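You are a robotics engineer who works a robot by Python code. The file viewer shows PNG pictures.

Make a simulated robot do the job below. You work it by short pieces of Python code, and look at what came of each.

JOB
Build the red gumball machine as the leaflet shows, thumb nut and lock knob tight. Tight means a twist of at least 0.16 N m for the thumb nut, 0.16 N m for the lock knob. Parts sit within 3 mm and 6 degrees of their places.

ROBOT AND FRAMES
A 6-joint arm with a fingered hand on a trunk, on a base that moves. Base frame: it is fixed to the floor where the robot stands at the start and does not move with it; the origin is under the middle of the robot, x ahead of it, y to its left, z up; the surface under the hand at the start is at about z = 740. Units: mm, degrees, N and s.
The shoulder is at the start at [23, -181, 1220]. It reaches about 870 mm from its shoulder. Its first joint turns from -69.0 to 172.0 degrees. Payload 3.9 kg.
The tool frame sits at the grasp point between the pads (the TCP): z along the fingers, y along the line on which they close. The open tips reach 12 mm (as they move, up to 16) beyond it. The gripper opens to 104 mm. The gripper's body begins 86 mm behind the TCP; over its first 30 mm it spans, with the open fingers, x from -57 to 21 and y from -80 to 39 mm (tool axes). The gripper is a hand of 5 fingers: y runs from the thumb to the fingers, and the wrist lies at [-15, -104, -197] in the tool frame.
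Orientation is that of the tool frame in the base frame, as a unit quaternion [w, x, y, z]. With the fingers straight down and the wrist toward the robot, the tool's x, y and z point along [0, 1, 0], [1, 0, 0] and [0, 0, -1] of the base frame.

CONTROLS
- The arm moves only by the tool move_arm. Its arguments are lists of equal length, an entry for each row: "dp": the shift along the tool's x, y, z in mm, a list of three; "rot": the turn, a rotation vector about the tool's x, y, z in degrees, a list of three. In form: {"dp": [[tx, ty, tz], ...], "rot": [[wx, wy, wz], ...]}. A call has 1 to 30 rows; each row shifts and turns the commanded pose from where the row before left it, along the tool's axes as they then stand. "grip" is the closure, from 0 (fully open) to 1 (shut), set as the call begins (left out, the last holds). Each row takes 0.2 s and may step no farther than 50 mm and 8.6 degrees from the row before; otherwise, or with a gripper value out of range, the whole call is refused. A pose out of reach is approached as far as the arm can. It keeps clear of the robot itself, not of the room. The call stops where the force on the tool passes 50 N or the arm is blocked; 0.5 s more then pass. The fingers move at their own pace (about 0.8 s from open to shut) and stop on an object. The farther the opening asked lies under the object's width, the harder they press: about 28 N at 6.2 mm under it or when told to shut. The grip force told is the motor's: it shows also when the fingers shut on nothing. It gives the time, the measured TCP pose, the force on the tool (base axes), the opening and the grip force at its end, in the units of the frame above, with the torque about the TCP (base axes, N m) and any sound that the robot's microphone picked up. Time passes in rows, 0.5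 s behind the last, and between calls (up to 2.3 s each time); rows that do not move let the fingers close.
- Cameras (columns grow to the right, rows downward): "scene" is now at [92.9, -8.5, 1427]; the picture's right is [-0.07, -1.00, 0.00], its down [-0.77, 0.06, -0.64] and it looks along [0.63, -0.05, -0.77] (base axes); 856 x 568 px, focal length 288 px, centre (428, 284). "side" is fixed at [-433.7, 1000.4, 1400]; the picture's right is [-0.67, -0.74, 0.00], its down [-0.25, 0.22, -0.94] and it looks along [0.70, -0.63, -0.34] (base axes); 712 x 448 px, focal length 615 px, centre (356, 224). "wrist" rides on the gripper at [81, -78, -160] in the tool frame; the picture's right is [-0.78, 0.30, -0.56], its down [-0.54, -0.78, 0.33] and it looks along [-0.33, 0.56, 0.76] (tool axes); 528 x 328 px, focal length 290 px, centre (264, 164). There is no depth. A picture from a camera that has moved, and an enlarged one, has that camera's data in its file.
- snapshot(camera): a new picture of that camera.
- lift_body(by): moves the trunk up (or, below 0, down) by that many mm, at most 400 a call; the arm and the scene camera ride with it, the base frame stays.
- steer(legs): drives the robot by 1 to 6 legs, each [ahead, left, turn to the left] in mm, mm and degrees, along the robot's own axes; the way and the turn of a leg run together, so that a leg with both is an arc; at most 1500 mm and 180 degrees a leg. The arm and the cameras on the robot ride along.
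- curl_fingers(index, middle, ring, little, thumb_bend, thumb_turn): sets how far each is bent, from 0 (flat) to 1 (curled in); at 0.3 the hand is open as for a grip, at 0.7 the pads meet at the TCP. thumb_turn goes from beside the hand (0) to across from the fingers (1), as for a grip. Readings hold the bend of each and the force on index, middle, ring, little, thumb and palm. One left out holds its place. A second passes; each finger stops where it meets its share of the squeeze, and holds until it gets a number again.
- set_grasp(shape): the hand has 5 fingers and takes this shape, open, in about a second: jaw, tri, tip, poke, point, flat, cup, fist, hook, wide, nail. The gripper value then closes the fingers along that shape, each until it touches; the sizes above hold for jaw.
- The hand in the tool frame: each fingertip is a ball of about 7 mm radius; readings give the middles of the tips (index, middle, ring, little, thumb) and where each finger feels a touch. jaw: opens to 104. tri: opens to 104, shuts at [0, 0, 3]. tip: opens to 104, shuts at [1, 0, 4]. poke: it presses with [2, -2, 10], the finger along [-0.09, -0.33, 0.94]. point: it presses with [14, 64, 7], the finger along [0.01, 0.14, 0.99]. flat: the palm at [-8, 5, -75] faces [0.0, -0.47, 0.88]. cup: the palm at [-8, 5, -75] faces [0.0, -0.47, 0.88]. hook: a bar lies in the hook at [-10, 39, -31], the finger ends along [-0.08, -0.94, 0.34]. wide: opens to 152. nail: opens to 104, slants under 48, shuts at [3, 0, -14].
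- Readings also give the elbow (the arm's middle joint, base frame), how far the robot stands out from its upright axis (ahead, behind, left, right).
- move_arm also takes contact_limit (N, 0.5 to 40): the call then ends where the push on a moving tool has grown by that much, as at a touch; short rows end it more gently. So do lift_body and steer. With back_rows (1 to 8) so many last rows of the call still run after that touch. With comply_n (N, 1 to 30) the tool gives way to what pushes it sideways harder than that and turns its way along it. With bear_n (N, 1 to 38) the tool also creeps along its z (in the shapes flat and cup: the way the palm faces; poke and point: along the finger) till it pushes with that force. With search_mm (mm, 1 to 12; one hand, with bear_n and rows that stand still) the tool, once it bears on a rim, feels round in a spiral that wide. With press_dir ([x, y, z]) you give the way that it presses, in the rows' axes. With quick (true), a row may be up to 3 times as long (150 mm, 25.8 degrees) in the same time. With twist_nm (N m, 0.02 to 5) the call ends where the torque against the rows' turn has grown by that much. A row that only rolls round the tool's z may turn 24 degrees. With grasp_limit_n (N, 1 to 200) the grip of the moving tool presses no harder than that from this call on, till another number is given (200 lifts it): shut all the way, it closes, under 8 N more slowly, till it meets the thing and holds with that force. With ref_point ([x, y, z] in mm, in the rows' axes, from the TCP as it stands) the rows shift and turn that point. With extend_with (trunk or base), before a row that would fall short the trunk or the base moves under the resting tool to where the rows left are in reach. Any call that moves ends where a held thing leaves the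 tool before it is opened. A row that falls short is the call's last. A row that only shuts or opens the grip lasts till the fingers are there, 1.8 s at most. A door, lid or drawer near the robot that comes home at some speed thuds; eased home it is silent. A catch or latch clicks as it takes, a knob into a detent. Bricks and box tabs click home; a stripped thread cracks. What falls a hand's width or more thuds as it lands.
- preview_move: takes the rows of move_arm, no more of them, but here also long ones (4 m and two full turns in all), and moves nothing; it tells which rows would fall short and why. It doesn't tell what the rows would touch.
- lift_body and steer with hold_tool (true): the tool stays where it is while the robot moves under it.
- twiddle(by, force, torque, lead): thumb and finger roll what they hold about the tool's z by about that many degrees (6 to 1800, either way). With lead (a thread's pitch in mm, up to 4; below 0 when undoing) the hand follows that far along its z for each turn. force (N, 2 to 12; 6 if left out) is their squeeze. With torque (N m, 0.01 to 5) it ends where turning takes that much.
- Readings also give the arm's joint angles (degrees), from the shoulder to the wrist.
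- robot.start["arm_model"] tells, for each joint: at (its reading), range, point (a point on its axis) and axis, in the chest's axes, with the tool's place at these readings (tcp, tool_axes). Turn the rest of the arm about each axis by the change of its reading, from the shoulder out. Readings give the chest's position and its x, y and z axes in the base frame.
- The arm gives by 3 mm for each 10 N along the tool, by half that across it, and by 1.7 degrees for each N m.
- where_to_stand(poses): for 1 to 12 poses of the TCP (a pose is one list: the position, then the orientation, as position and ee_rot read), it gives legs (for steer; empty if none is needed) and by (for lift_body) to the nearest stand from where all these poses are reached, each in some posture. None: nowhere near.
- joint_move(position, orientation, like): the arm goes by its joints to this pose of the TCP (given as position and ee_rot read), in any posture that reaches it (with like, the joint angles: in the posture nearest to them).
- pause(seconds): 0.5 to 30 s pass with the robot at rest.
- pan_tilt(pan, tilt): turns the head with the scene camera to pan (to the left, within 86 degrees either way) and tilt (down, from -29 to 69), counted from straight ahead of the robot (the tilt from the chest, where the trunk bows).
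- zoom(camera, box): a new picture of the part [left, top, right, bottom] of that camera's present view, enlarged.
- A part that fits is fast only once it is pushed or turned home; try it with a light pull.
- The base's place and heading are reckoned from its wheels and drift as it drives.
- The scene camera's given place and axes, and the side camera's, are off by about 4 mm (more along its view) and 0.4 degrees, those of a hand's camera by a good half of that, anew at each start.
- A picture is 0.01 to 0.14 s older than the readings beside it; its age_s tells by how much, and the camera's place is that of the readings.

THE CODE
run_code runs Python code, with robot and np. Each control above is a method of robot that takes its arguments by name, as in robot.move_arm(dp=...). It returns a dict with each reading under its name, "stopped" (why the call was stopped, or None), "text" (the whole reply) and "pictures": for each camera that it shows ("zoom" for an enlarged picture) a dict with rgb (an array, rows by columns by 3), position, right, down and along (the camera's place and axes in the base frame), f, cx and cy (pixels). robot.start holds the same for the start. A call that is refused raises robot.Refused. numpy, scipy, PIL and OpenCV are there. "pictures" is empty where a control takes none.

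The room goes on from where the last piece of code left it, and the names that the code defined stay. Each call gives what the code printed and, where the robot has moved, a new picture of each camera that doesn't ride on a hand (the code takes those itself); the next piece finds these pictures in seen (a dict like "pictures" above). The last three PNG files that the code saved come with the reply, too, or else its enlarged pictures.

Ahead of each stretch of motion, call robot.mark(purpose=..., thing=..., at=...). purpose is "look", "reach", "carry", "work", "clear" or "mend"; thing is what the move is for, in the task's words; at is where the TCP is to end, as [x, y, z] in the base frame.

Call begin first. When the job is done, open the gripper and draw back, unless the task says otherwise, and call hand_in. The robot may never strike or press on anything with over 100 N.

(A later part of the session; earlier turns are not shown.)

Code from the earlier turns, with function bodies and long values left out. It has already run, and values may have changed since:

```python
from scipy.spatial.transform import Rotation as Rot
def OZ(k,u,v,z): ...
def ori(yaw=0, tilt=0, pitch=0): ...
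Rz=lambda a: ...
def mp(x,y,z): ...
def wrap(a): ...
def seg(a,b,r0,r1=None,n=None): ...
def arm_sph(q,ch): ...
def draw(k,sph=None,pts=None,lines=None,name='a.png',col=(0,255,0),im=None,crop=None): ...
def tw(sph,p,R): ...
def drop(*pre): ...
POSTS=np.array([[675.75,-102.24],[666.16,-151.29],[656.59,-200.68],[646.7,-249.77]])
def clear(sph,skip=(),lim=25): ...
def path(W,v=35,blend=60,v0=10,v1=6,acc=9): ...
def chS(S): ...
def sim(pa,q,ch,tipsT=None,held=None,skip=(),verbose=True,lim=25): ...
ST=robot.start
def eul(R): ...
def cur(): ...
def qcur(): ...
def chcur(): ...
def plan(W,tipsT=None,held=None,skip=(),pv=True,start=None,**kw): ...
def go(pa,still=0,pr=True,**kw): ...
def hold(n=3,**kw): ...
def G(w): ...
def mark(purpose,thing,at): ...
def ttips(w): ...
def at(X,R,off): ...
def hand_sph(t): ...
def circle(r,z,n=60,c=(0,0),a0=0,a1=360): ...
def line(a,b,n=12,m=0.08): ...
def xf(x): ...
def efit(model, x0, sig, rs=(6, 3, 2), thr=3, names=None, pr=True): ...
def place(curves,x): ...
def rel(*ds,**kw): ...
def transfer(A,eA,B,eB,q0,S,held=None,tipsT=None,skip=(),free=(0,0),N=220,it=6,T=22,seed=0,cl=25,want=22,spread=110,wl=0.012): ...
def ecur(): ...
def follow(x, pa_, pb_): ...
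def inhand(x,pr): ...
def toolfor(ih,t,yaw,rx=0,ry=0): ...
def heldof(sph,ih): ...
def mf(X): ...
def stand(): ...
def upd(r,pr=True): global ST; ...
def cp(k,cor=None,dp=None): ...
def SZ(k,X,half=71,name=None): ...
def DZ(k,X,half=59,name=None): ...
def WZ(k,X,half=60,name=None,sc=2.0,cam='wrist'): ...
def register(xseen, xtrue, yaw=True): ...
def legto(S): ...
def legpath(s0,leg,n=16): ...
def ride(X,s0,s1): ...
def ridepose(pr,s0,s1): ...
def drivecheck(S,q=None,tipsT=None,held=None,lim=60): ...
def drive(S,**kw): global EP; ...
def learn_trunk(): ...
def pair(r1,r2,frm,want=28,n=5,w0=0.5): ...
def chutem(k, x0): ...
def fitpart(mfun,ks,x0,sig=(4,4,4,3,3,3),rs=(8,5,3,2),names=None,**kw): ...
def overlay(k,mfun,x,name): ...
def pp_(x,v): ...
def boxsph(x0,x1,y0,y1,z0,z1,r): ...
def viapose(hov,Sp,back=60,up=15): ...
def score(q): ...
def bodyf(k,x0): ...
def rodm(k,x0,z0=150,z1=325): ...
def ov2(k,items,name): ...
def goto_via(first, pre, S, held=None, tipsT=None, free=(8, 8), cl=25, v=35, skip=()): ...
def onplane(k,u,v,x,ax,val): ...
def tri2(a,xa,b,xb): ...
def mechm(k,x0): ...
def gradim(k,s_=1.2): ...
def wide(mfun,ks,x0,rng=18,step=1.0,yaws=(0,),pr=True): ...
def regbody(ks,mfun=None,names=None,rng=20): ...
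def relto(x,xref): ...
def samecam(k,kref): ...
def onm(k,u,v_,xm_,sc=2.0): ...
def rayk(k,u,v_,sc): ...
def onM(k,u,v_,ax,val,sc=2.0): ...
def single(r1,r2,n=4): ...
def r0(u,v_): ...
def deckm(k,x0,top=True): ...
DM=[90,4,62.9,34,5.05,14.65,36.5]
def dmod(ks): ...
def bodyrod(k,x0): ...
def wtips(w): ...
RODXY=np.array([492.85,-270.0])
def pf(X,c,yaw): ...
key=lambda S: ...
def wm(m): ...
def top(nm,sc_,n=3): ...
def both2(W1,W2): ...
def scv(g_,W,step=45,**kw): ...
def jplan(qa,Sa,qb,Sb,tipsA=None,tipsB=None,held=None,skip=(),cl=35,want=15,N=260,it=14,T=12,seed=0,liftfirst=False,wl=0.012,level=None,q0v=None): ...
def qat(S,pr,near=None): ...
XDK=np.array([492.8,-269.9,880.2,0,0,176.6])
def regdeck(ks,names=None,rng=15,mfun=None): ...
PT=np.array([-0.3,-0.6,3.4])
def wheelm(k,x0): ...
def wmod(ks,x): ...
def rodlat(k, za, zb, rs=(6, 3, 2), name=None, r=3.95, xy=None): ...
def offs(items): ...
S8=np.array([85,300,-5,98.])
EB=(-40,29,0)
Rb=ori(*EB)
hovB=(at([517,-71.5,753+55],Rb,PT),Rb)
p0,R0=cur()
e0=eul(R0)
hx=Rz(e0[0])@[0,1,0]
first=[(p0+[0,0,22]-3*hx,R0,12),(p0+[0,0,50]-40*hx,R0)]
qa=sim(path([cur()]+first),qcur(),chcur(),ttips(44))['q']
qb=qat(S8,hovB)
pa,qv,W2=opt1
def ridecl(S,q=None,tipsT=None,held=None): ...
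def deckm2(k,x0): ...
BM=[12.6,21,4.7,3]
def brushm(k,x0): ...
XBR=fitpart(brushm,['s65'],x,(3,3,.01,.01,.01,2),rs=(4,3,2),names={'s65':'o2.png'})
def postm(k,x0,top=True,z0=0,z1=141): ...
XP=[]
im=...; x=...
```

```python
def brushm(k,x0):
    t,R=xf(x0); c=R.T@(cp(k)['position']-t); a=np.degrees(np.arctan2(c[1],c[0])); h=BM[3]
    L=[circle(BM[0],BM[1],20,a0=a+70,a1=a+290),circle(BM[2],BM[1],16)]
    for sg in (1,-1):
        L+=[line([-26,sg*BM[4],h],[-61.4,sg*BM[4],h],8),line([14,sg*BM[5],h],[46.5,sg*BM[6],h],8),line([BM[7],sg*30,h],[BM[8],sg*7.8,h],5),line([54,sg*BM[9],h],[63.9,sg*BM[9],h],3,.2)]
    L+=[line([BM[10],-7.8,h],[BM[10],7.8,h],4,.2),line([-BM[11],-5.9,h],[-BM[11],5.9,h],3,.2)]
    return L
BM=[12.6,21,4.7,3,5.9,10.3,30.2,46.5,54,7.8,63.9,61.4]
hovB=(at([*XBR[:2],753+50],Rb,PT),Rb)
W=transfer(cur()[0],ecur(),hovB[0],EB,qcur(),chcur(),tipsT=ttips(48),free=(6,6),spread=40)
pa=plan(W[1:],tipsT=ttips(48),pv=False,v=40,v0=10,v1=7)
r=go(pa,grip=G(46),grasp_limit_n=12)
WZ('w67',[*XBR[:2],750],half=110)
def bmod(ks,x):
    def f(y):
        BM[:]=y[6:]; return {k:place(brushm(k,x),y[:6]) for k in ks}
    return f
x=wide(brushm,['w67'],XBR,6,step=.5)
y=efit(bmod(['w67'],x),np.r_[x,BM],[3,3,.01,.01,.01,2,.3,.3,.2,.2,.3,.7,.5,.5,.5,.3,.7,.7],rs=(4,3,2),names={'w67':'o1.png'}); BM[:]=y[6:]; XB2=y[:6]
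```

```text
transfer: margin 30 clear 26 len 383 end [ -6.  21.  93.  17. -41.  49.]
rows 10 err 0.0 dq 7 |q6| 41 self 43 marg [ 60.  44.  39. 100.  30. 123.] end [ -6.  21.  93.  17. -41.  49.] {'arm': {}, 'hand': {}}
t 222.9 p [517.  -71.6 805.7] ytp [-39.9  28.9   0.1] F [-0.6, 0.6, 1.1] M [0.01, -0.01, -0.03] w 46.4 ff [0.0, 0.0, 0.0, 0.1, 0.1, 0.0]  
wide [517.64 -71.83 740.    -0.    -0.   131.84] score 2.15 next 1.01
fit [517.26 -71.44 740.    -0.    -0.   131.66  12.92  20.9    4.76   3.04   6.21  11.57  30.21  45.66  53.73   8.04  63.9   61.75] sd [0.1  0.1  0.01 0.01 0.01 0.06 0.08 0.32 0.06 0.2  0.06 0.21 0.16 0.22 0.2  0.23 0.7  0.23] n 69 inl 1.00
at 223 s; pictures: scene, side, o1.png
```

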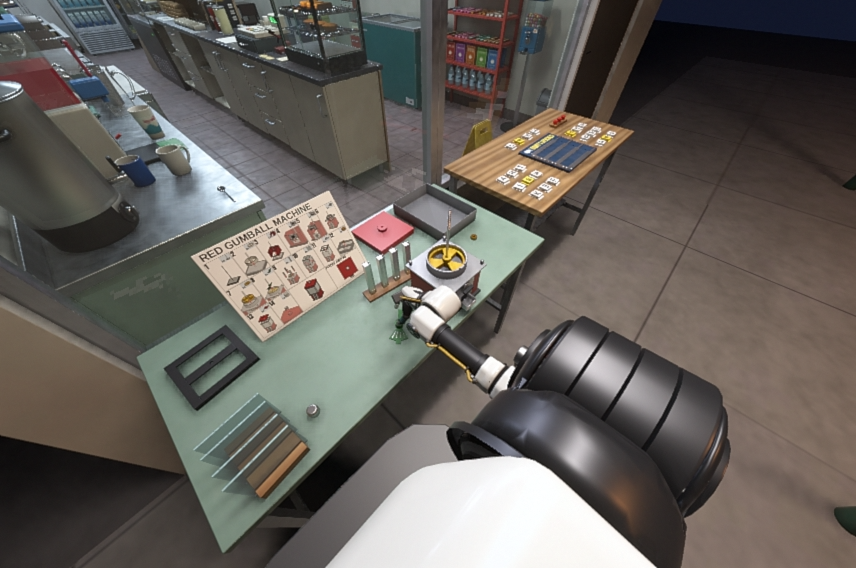

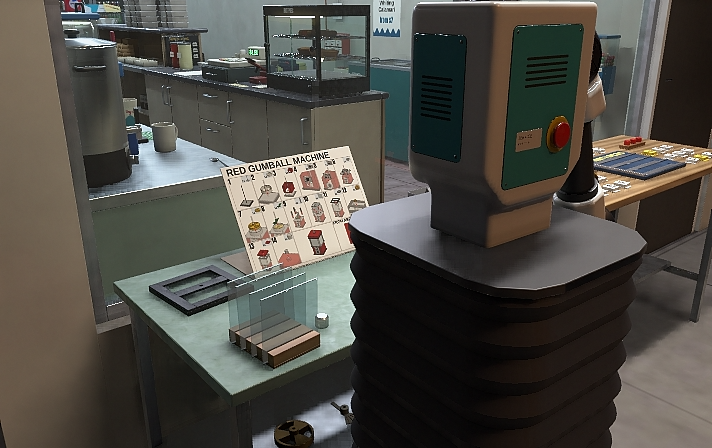

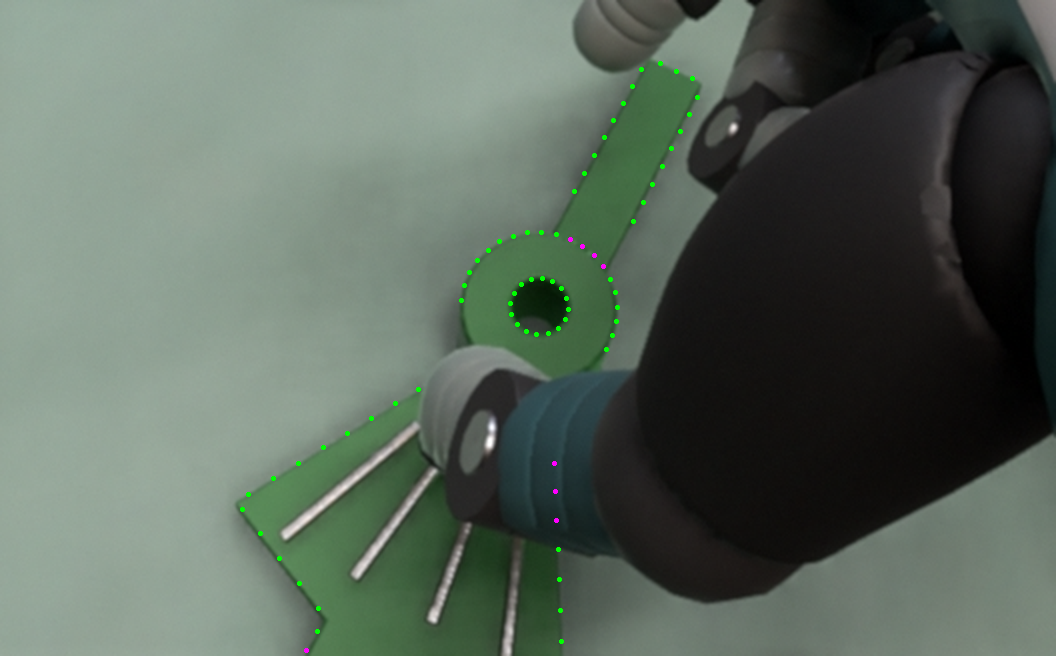

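```python
SZ('s67',mp(0,0,960),half=80)
xk=fitpart(deckm2,['s67'],XDK,(2,2,.05,.05,.05,1),rs=(3,2,2)); print(rodlat('s67',930,1075))
Rb=cur()[1]; pg=at([*XB2[:2],755.3],Rb,PT)
mark('reach','green brush',pg)
r=go(path([cur(),(pg+[0,0,25],Rb,10),(pg,Rb)],v=16,v0=8,v1=4))
r=hold(3,grip=1,grasp_limit_n=10)
if ST['finger_force']<8: r=hold(2)
pose_p=cur(); xp=XB2.copy()
mark('carry','green brush',[*RODXY,929])
r=go(rel((0,0,40),v=14,v0=5,v1=9))
x0=follow(xp,pose_p,cur()); print(x0)
WZ('w68',x0[:3]+[0,0,10],half=120)
xp=fitpart(brushm,['w68'],x0,(2,2,1,3,3,3),rs=(6,4,3,2),names={'w68':'o1.png'}); pose_p=cur()
IHb=inhand(xp,pose_p); drop('brush')
HB=heldof(np.vstack([seg([-60,0,3],[60,0,3],8),[[45,22,3,9],[45,-22,3,9],[0,0,10,13]]]),IHb)
ph,Rh=toolfor(IHb,[*RODXY,1092],176.6); e1=eul(Rh); print(ph,e1)
W=transfer(cur()[0],ecur(),ph,e1,qcur(),chcur(),held=HB,cl=35,spread=70,wl=0.02)
pa=plan(W[1:],held=HB,pv=False,v=36,v0=9,v1=5); print(pa[0].round().T)
```

```text
fit [ 492.8  -269.3   880.2     0.16   -0.09  176.67] sd [0.08 0.11 0.05 0.09 0.08 0.11] n 91 inl 0.91
(array([0.81, 0.58]), array([ 493.04, -269.86]), np.float64(3.9317552359829717))
t 224.1 p [517.2 -73.3 759.5] ytp [-39.9  28.9   0.1] F [-0.4, 0.0, -0.1] M [0.02, -0.02, 0.0] w 46.4 ff [0.0, 0.0, 0.1, 0.1, 0.0, 0.0]  
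t 226.4 p [517.1 -73.2 759.6] ytp [-39.9  28.9   0.1] F [1.2, -0.4, 0.2] M [-0.01, -0.02, 0.01] w 21.3 ff [8.1, 0.0, 0.1, 0.1, 8.1, 0.0]  {'mean force': [-0.05, -0.09, 0.04]}
t 227.7 p [516.4 -72.2 798.9] ytp [-39.9  28.7   0. ] F [-0.1, 0.1, 0.2] M [-0.03, 0.0, 0.01] w 21.3 ff [8.4, 0.0, 0.0, 0.0, 8.4, 0.0]  
[516.52 -70.47 779.3   -0.06   0.13 131.63]
fit [516.12 -71.16 782.5    1.93   1.01 129.16] sd [0.12 0.08 0.27 0.22 0.26 0.09] n 64 inl 0.92
[ 493.23 -270.37 1108.42] [ 7.57 27.91  2.02]
transfer: margin 26 clear 15 len 593 end [ 34.  64.  65.  95. -89. -19.]
rows 16 err 0.0 dq 10 |q6| 41 self 37 marg [ 61.  43.  37.  68.  26. 125.] end [ 34.  64.  65.  95. -89. -19.] {'arm': {}, 'hand': {'rod': 12.7}, 'held': {'rod': 0.5}}
[[ 516.  518.  521.  527.  536.  544.  549.  552.  551.  549.  543.  535.  525.  514.  504.  497.  493.]
 [ -72.  -63.  -50.  -38.  -34.  -41.  -55.  -74.  -97. -121. -148. -175. -203. -229. -249. -263. -270.]
 [ 799.  807.  823.  847.  880.  912.  942.  970.  995. 1018. 1039. 1058. 1074. 1089. 1099. 1105. 1108.]]
at 228 s; pictures: scene, side, o1.png
```

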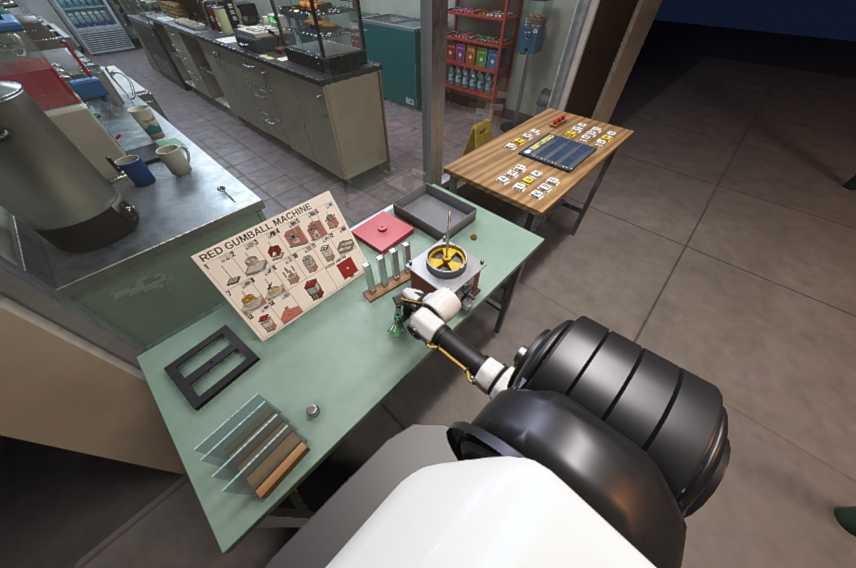

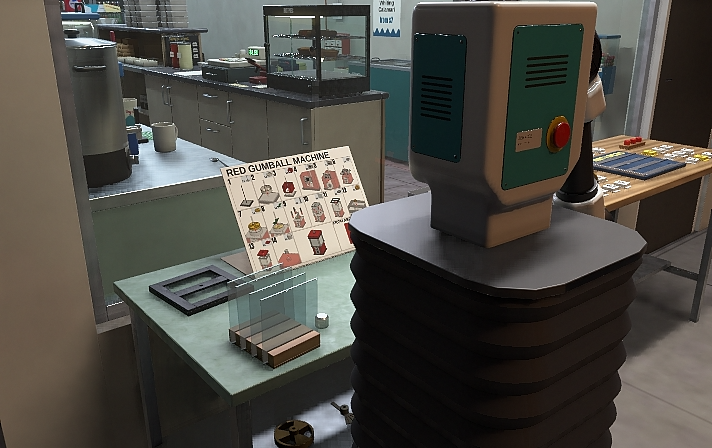

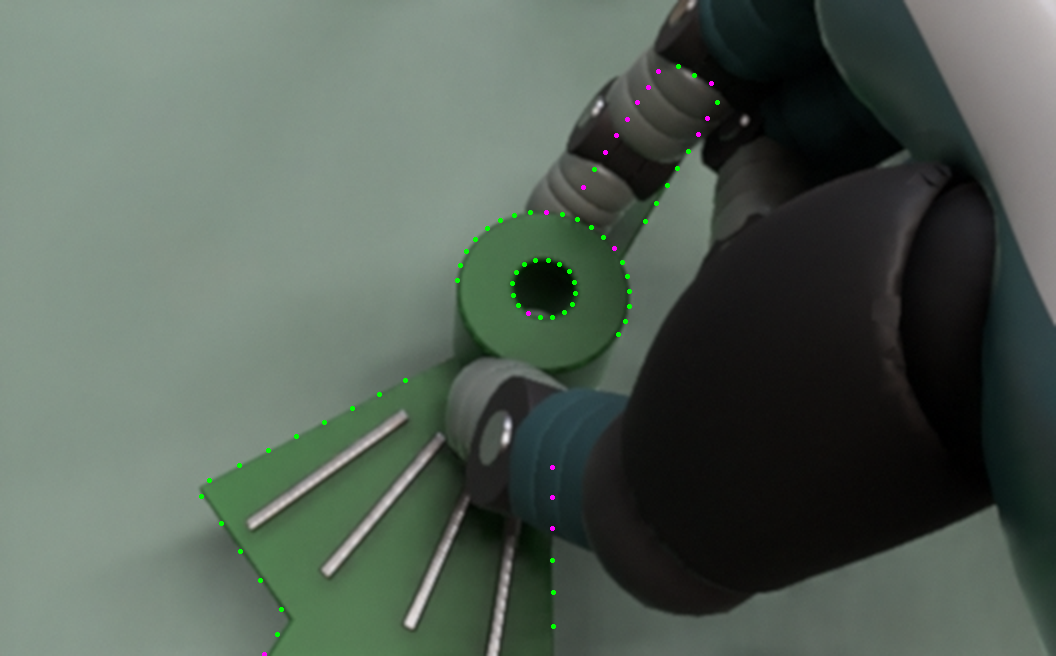

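```python
xp[2]=780.7; IHb=inhand(xp,pose_p); HB=heldof(np.vstack([seg([-60,0,3],[60,0,3],8),[[45,22,3,9],[45,-22,3,9],[0,0,10,13]]]),IHb)
ph,Rh=toolfor(IHb,[*RODXY,1093],176.6); e1=eul(Rh)
W=transfer(cur()[0],ecur(),ph+[5,35,16],e1,qcur(),chcur(),held=HB,cl=35,spread=70,wl=0.02)
pa=plan(W[1:]+[(ph+[0,6,12],Rh,10),(ph,Rh)],held=HB,pv=False,v=36,v0=9,v1=5); print(pa[0].round().T)
o=sim((pa[0][:-3],pa[1][:-3]),qcur(),chcur(),ST['fingertips'],HB,verbose=False); print(o['held'],o['hand'])
if min(list(o['held'].values())+list(o['hand'].values())+[99])>9:
    r=go(pa)
    x0=follow(xp,pose_p,cur()); print(x0)
    WZ('w69',x0[:3]+[0,0,-10],half=170); SZ('s69',x0[:3]+[0,0,-15],half=40)
    xw_=fitpart(brushm,['w69'],x0,(2,2,.5,2,2,3),rs=(5,3,2),names={'w69':'o1.png'})
    xs_=fitpart(brushm,['s69'],xw_,(3,3,.3,.5,.5,3),rs=(10,6,3,2),names={'s69':'o2.png'})
```

```text
transfer: margin 24 clear 32 len 570 end [ 27.  68.  77. 100. -83. -11.]
rows 16 err 0.0 dq 10 |q6| 41 self 39 marg [ 61.  43.  39.  65.  26. 125.] end [ 35.  64.  66.  95. -89. -19.] {'arm': {}, 'hand': {'rod': 19.3}, 'held': {'rod': 4.0}}
[[ 516.  518.  522.  527.  532.  537.  540.  541.  541.  538.  534.  526.  517.  504.  496.  493.  493.]
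 [ -72.  -62.  -47.  -38.  -37.  -46.  -61.  -80. -101. -124. -148. -174. -199. -225. -249. -266. -270.]
 [ 799.  807.  822.  846.  876.  908.  941.  971. 1000. 1027. 1053. 1077. 1100. 1119. 1125. 1120. 1111.]]
{} {}
t 231.2 p [ 492.6 -271.8 1111.3] ytp [ 7.6 28.3  2. ] F [-0.5, -0.6, 0.1] M [0.02, -0.01, 0.0] w 21.6 ff [8.6, 0.0, 0.0, 0.0, 8.6, 0.0]  
[ 492.22 -271.28 1093.08    0.42    0.09  176.63]
fit [ 491.44 -271.28 1095.05   -3.11    0.86  175.89] sd [0.16 0.16 0.36 0.54 0.36 0.18] n 64 inl 0.64
fit [ 492.43 -269.38 1094.96    0.49   -1.32  174.03] sd [0.26 0.37 0.3  0.16 0.09 0.1 ] n 81 inl 0.72
at 231 s; pictures: scene, side, o1.png, o2.png
```

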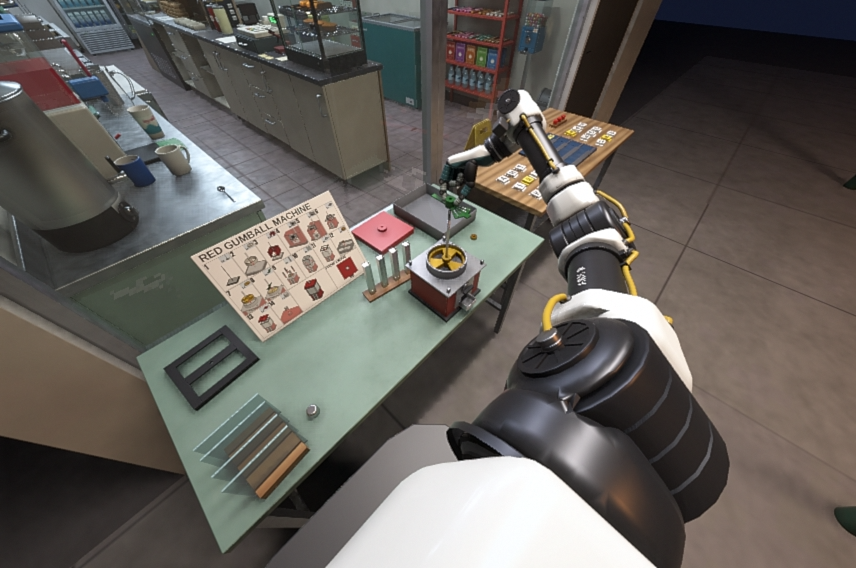

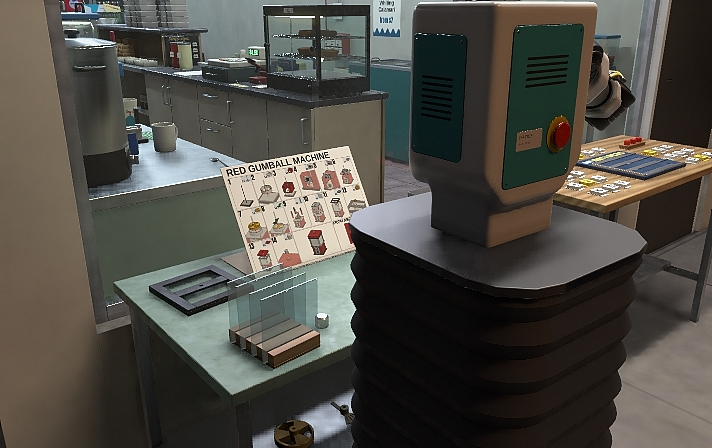

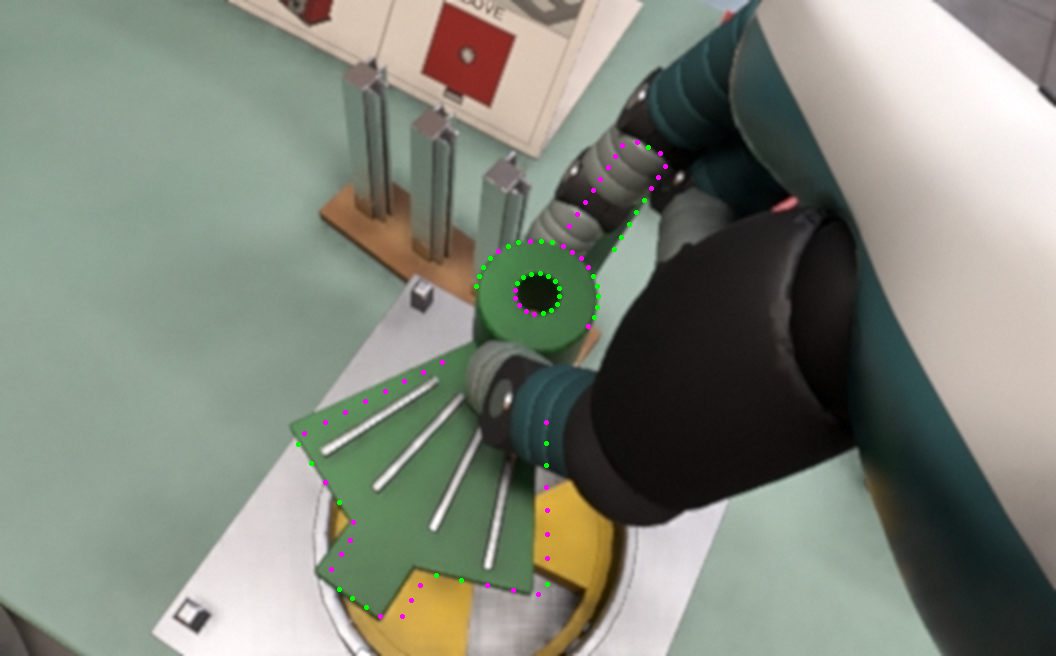

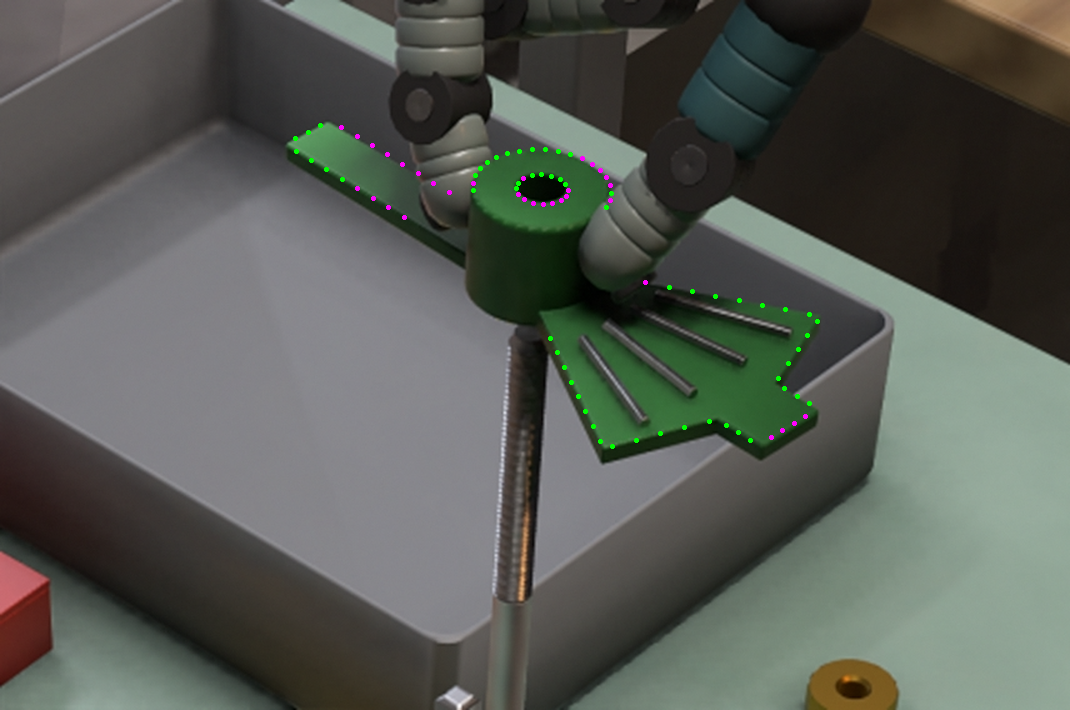

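```python
xw_=fitpart(brushm,['w69'],np.r_[x0[:3],0.5,-1,173.8],(2,2,.7,1,1,2),rs=(5,3,2))
xj=fitpart(brushm,['w69','s69'],xw_,(2,2,2,2,2,2),rs=(6,3,2))
xs_=fitpart(brushm,['s69'],np.r_[xs_[:2],xw_[2],xs_[3:]],(3,3,.1,1,1,2),rs=(6,3,2))
WZ('w70',mp(0,0,890),half=260)
def deckm3(k,x0): return deckm(k,x0,top=False)[:4]+[circle(DM[2],DM[3],50)]
xk=fitpart(deckm3,['w70'],XDK,(3,3,.1,.05,.05,1),rs=(4,3,2),names={'w70':'o1.png'})
print('wrist: deck-brush',(xk[:2]-xw_[:2]).round(2))
n,rp,rr=rodlat('s69',1000,1078); print('scene lateral',n,n@(rp-xs_[:2]),' scene rod-brush',(RODXY-xs_[:2]).round(2))
SZ('s71',[*RODXY,1092],half=16,name='s71.png')
```

```text
fit [ 491.28 -270.04 1095.3     0.71    0.48  174.22] sd [0.28 0.09 0.5  0.33 0.38 0.1 ] n 82 inl 0.79
fit [ 492.73 -270.02 1094.48    0.32   -1.37  174.01] sd [0.06 0.07 0.06 0.14 0.07 0.07] n 154 inl 0.69
fit [ 492.16 -268.98 1095.28    0.53   -1.29  174.02] sd [0.11 0.14 0.1  0.16 0.08 0.11] n 81 inl 0.65
fit [ 492.47 -268.94  880.19    0.      0.    176.64] sd [0.34 0.17 0.1  0.05 0.05 0.23] n 48 inl 0.71
wrist: deck-brush [1.19 1.1 ]
scene lateral [0.81 0.58] -0.14518566077271985  scene rod-brush [ 0.69 -1.02]
at 231 s; pictures: o1.png, s71.png
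```

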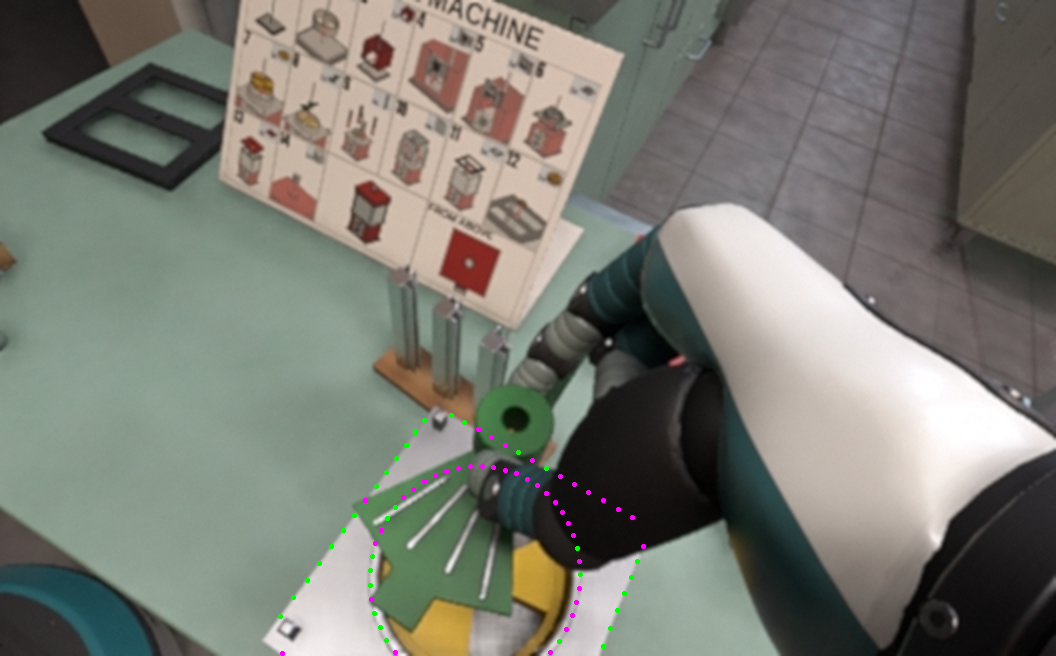

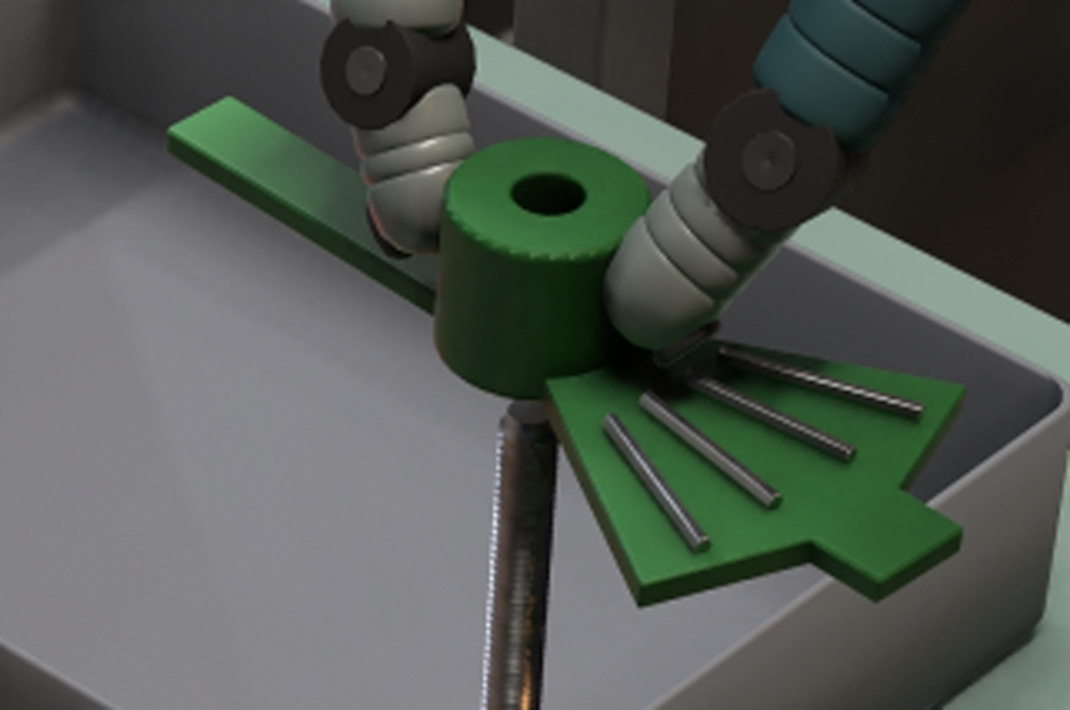

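```python
xp=xj.copy(); pose_p=cur(); p0,R0=cur()
Q=Rot.from_rotvec(np.radians([-0.35,1.2,2.6])).as_matrix(); c=np.array(xp[:3])
p1=c+Q@(p0-c)+[0.2,-0.2,0]; R1=Q@R0
pa=plan([(p1+[0,0,-4],R1,1),(p1+[0,0,-168],R1)],pv=False,v=14,v0=3,v1=5,acc=2)
r=go(pa,contact_limit=4)
x0=follow(xp,pose_p,cur()); print(x0)
WZ('w72',x0[:3]+[-15,0,0],half=150); SZ('s72',x0[:3]+[-15,0,0],half=36)
xj=fitpart(brushm,['w72','s72'],x0,(2,2,2,2,2,3),rs=(8,5,3,2),names={'w72':'o1.png','s72':'o2.png'})
```

```text
rows 17 err 0.0 dq 3 |q6| 86 self 189 marg [101.  72.  33.  69.  21. 126.] end [ 43.  49.  35.  80. -86. -46.] {'arm': {}, 'hand': {'rod': 5.1, 'wheelonhub': 18.9}}
t 237.4 p [ 493.  -272.   986.1] ytp [10.3 28.   1.1] F [-0.4, 3.0, -1.0] M [0.03, 0.0, -0.01] w 22.5 ff [8.2, 0.1, 0.0, 0.0, 8.3, 0.0] STOP:stopped in row 13: the force on the tool changed by as much as was asked; the commanded pose now lies on the r 
[ 492.79 -270.36  969.27   -0.09   -0.49  176.76]
fit [ 492.46 -269.98  968.69    0.07   -0.77  176.05] sd [0.05 0.06 0.07 0.17 0.09 0.07] n 140 inl 0.73
at 237 s; pictures: scene, side, o1.png, o2.png
```

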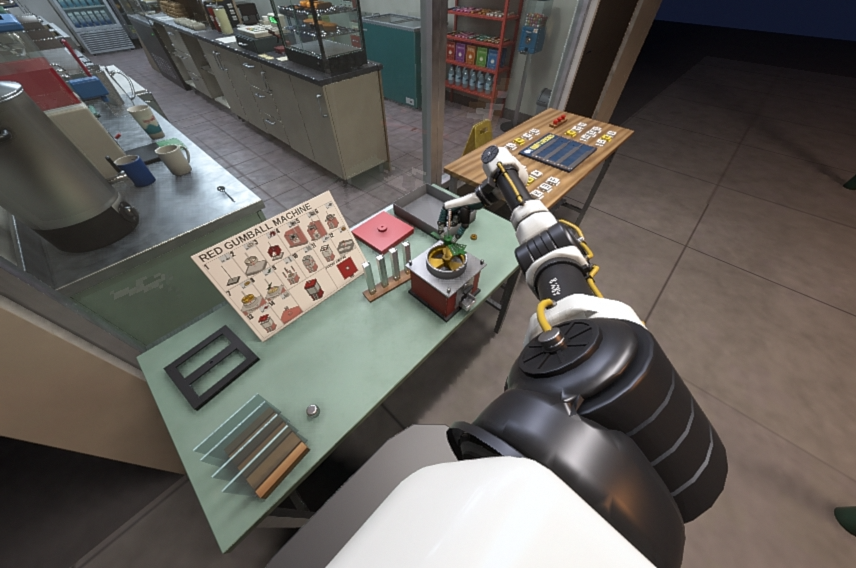

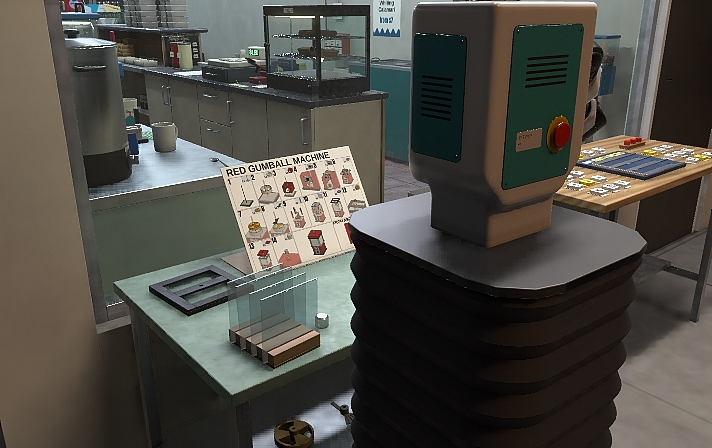

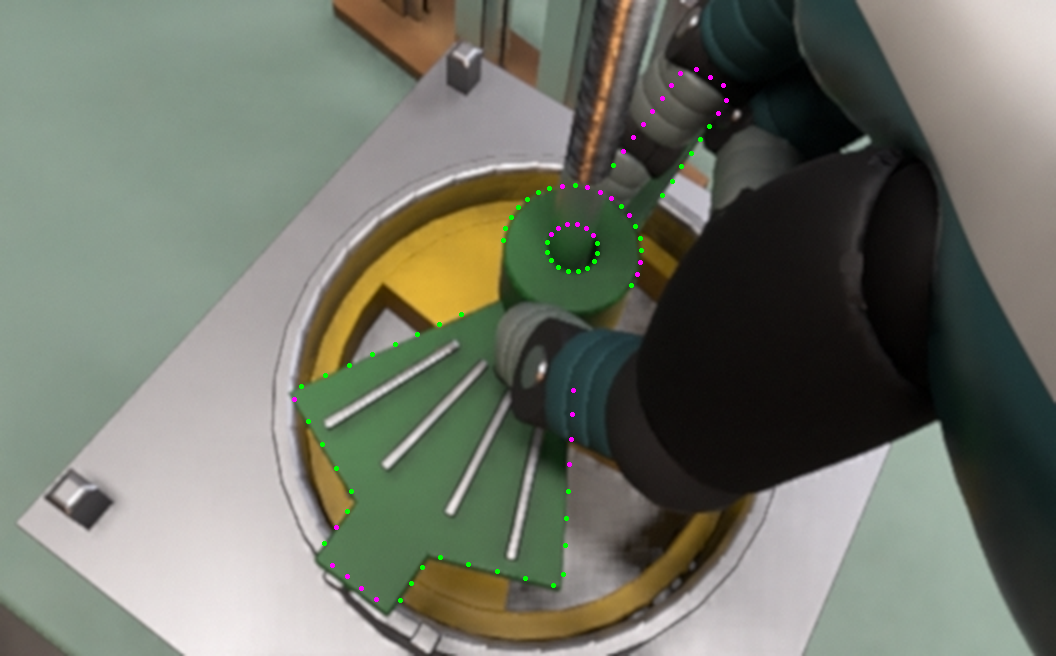

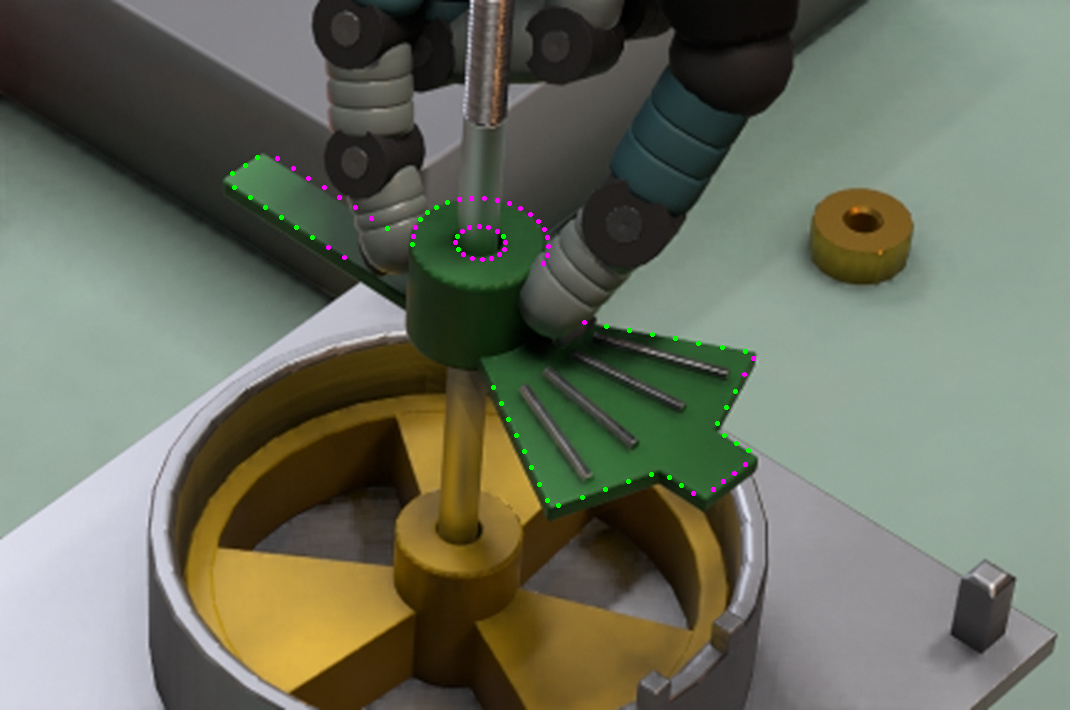

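```python
print(ST['fingertips'],ST['touch'],ST['finger forces'],ST['force'],ST['moment'],ST['joint angles'])
print(inhand(xp,pose_p)[0],inhand(xj,cur())[0])
SZ('s73',[*RODXY,1050],half=45,name='s73.png'); WZ('w73',[*RODXY,1030],half=260,name='w73.png')
```

```text
[[1.9, 16.0, 4.3], [-8.1, -3.1, -59.0], [-25.7, -5.0, -64.9], [-37.1, -4.0, -71.3], [0.8, -17.9, 3.4]] [[0.6, 11.7, 3.4], None, None, None, [1.9, -12.8, 2.9]] [8.2, 0.1, 0.0, 0.0, 8.3, 0.0] [-0.4, 3.0, -1.0] [0.03, 0.0, -0.01] [35.4, 54.1, 0.0, 49.3, 86.7, -86.6, -36.2]
[-6.48 -0.19 15.61] [-6.37 -0.46 16.33]
at 237 s; pictures: s73.png, w73.png
```

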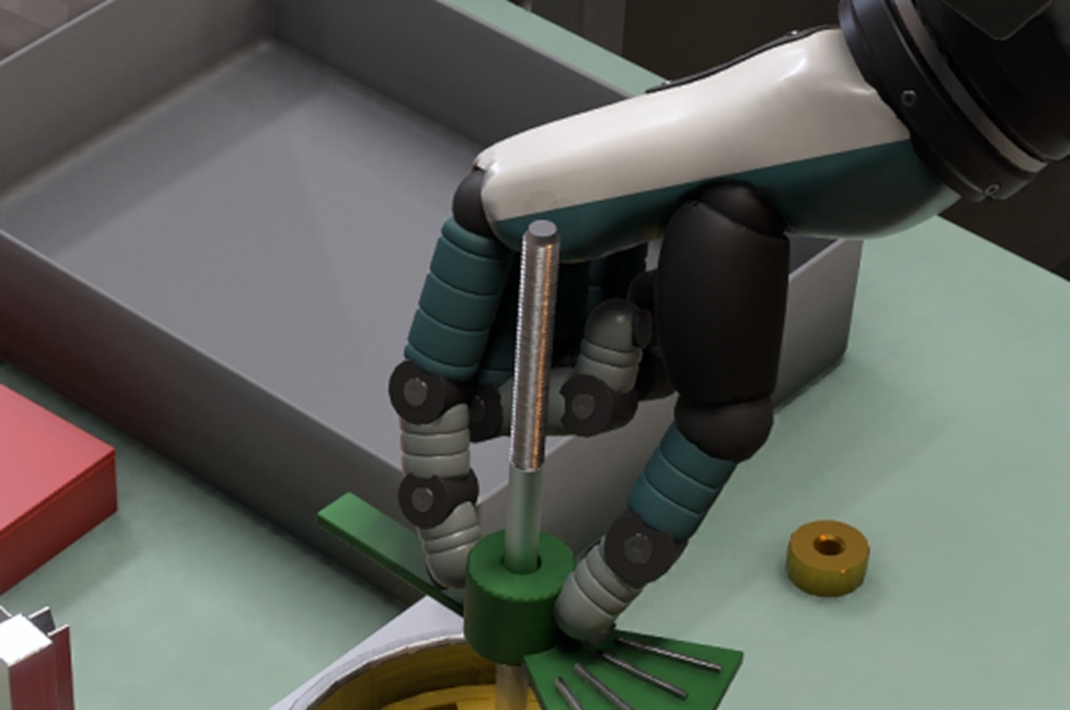

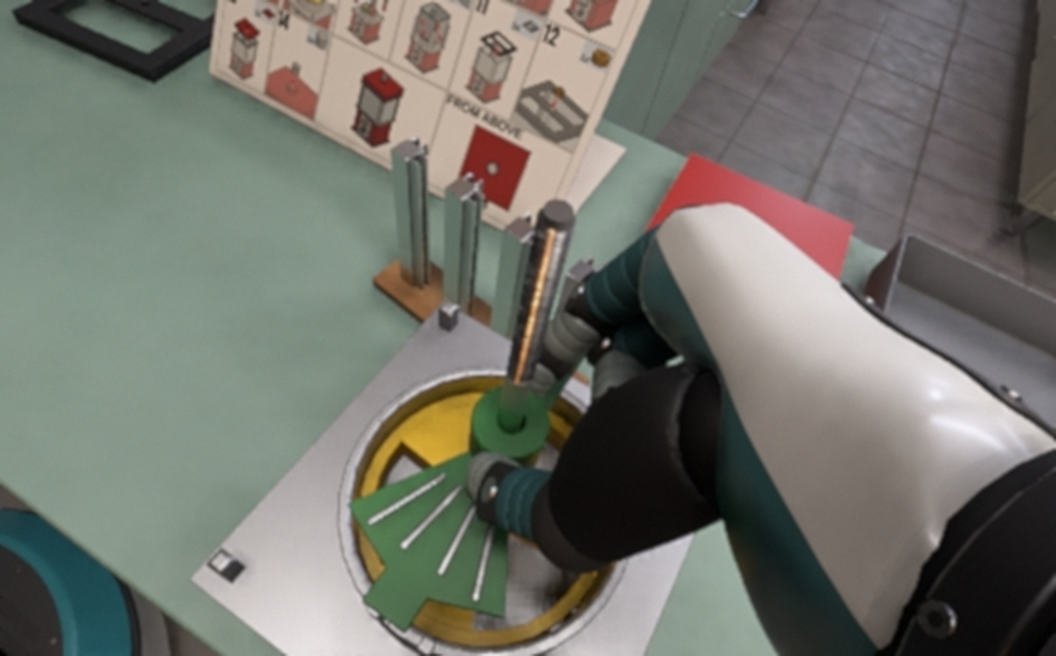

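```python
xp=xj.copy(); pose_p=cur(); p0,R0=cur()
Q=Rot.from_rotvec(np.radians([0,0.5,0.5])).as_matrix(); c=np.array(xp[:3])
p1=c+Q@(p0-c)+[-0.1,1.4,0]; R1=Q@R0
r=go(path([(p0,R0),(p1+[0,0,-2],R1,1),(p1+[0,0,-42],R1)],v=8,v0=3,v1=5,acc=3),contact_limit=4)
x0=follow(xp,pose_p,cur()); print(x0)
WZ('w74',x0[:3]+[-40,0,0],half=70,name='w74.png'); SZ('s74',x0[:3]+[-30,0,0],half=26,name='s74.png')
xj=fitpart(brushm,['w74','s74'],x0,(2,2,2,2,2,3),rs=(8,5,3,2))
```

```text
t 239.7 p [ 493.3 -272.4  945.1] ytp [10.3 27.8  0.6] F [-2.6, 0.7, 0.6] M [-0.01, 0.0, 0.04] w 22.5 ff [7.9, 0.1, 0.0, 0.1, 9.1, 0.0]  
[ 492.64 -270.47  927.68   -0.22   -0.38  176.07]
fit [ 492.95 -269.92  927.33   -0.75   -1.2   176.7 ] sd [0.04 0.07 0.07 0.17 0.08 0.07] n 81 inl 0.62
at 240 s; pictures: scene, side, w74.png, s74.png
```

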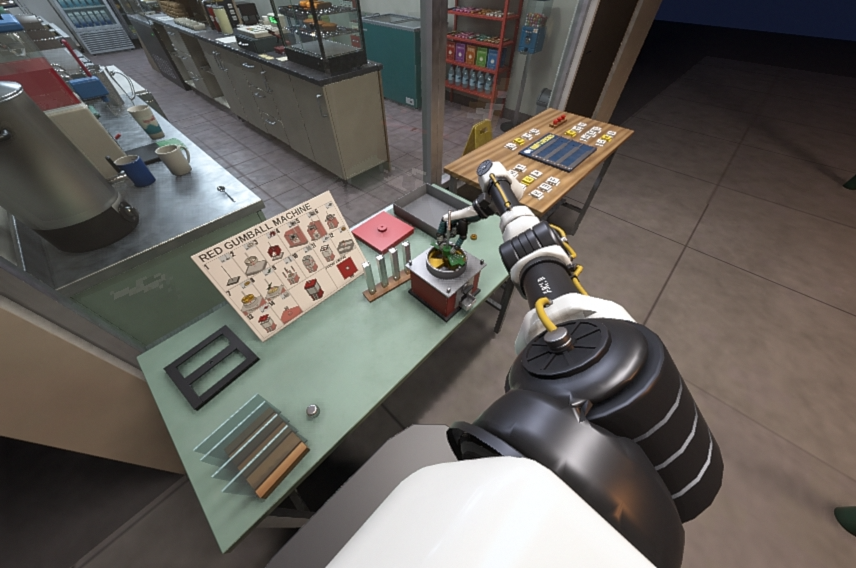

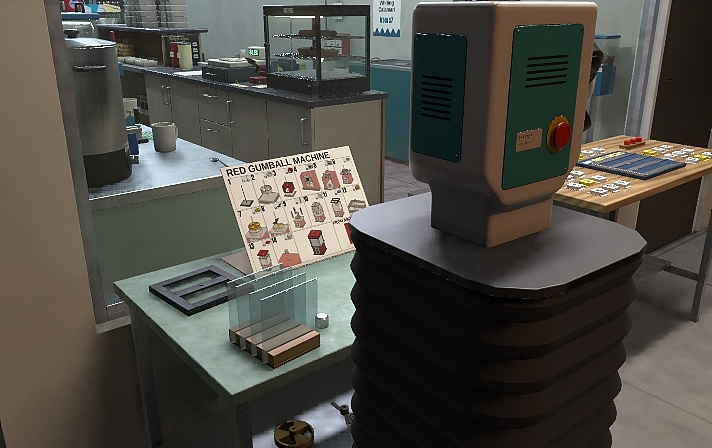

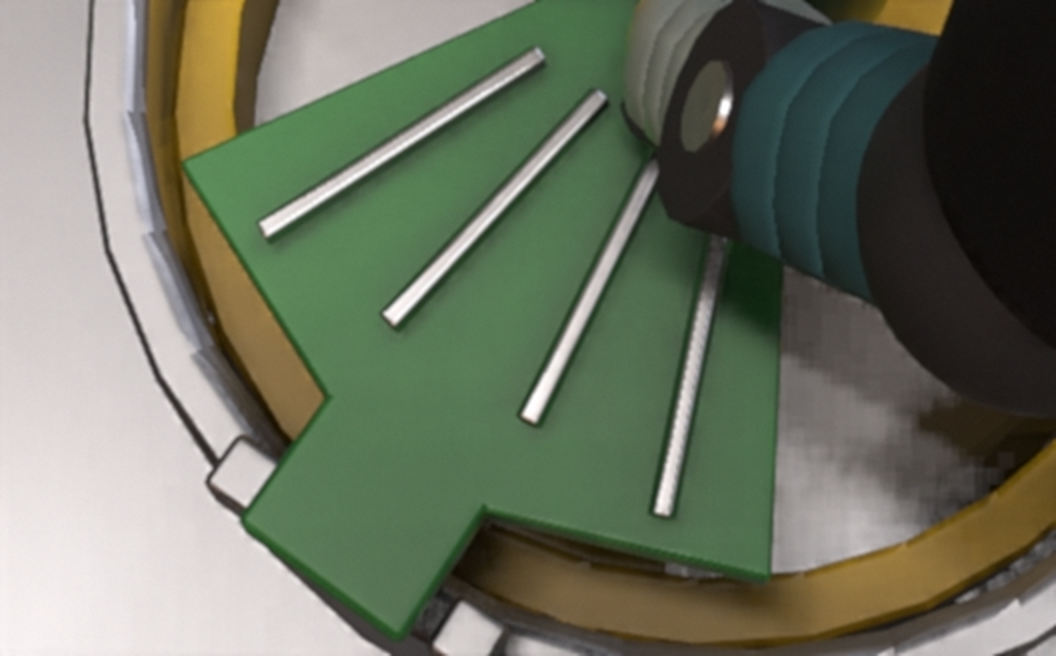

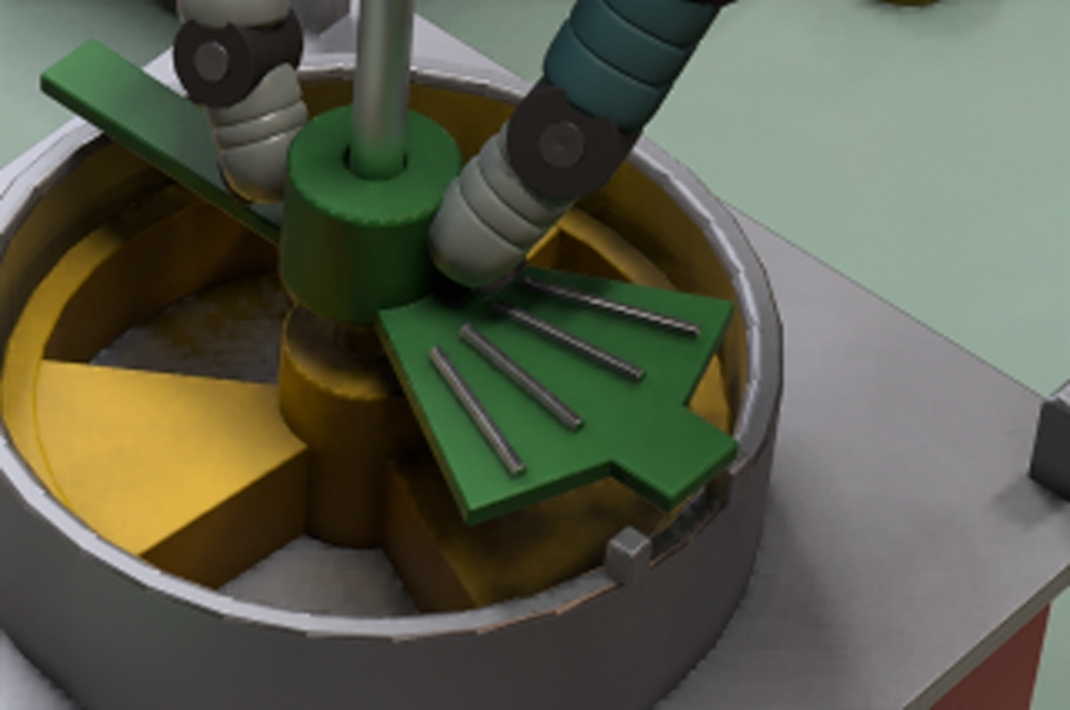

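```python
f=lambda u,v_,z:mf(OZ('w74',u,v_,z)).round(1)
tl,tr_=f(246,520,929),f(400,634,929); ll=f(210,482,921.6); lr=f(436,647,921.6); li=f(243,506,921.6)
print(tl,tr_,'left lug outer',ll,'inner',li,f(278,462,921.6),'right lug inner',lr,f(465,601,921.6))
```

```text
[-64.2   6.9 929. ] [-64.2  -8.2 929. ] left lug outer [-63.1  12.6 921.6] inner [-63.    9.2 921.6] [-58.9   8.9 921.6] right lug inner [-63.  -10.5 921.6] [-59.  -10.5 921.6]
at 240 s; pictures: none, as the robot has not moved
```

```python
xp=xj.copy(); pose_p=cur()
r=go(rel((-0.7,0.1,-3),(0,0,-14),v=4,v0=4,v1=3,blend=1),contact_limit=3.5)
x0=follow(xp,pose_p,cur()); print(x0)
WZ('w75',x0[:3]+[-10,0,0],half=130); SZ('s75',x0[:3]+[-20,0,0],half=30,name='s75.png')
xj=fitpart(brushm,['w75','s75'],x0,(2,2,2,2,2,3),rs=(8,5,3,2))
```

```text
t 241.3 p [ 492.6 -272.4  932.5] ytp [10.5 27.8  0.8] F [0.3, 2.0, 1.2] M [-0.03, 0.01, 0.02] w 22.6 ff [9.2, 0.0, 0.1, 0.1, 8.8, 0.0] STOP:stopped in row 5: the force on the tool changed by as much as was asked; the commanded pose now lies on the ro 
[ 492.31 -269.91  914.73   -0.73   -1.4   176.82]
fit [ 493.05 -270.4   915.12   -0.37   -0.51  176.44] sd [0.06 0.07 0.09 0.16 0.09 0.07] n 120 inl 0.54
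at 241 s; pictures: scene, side, s75.png
```

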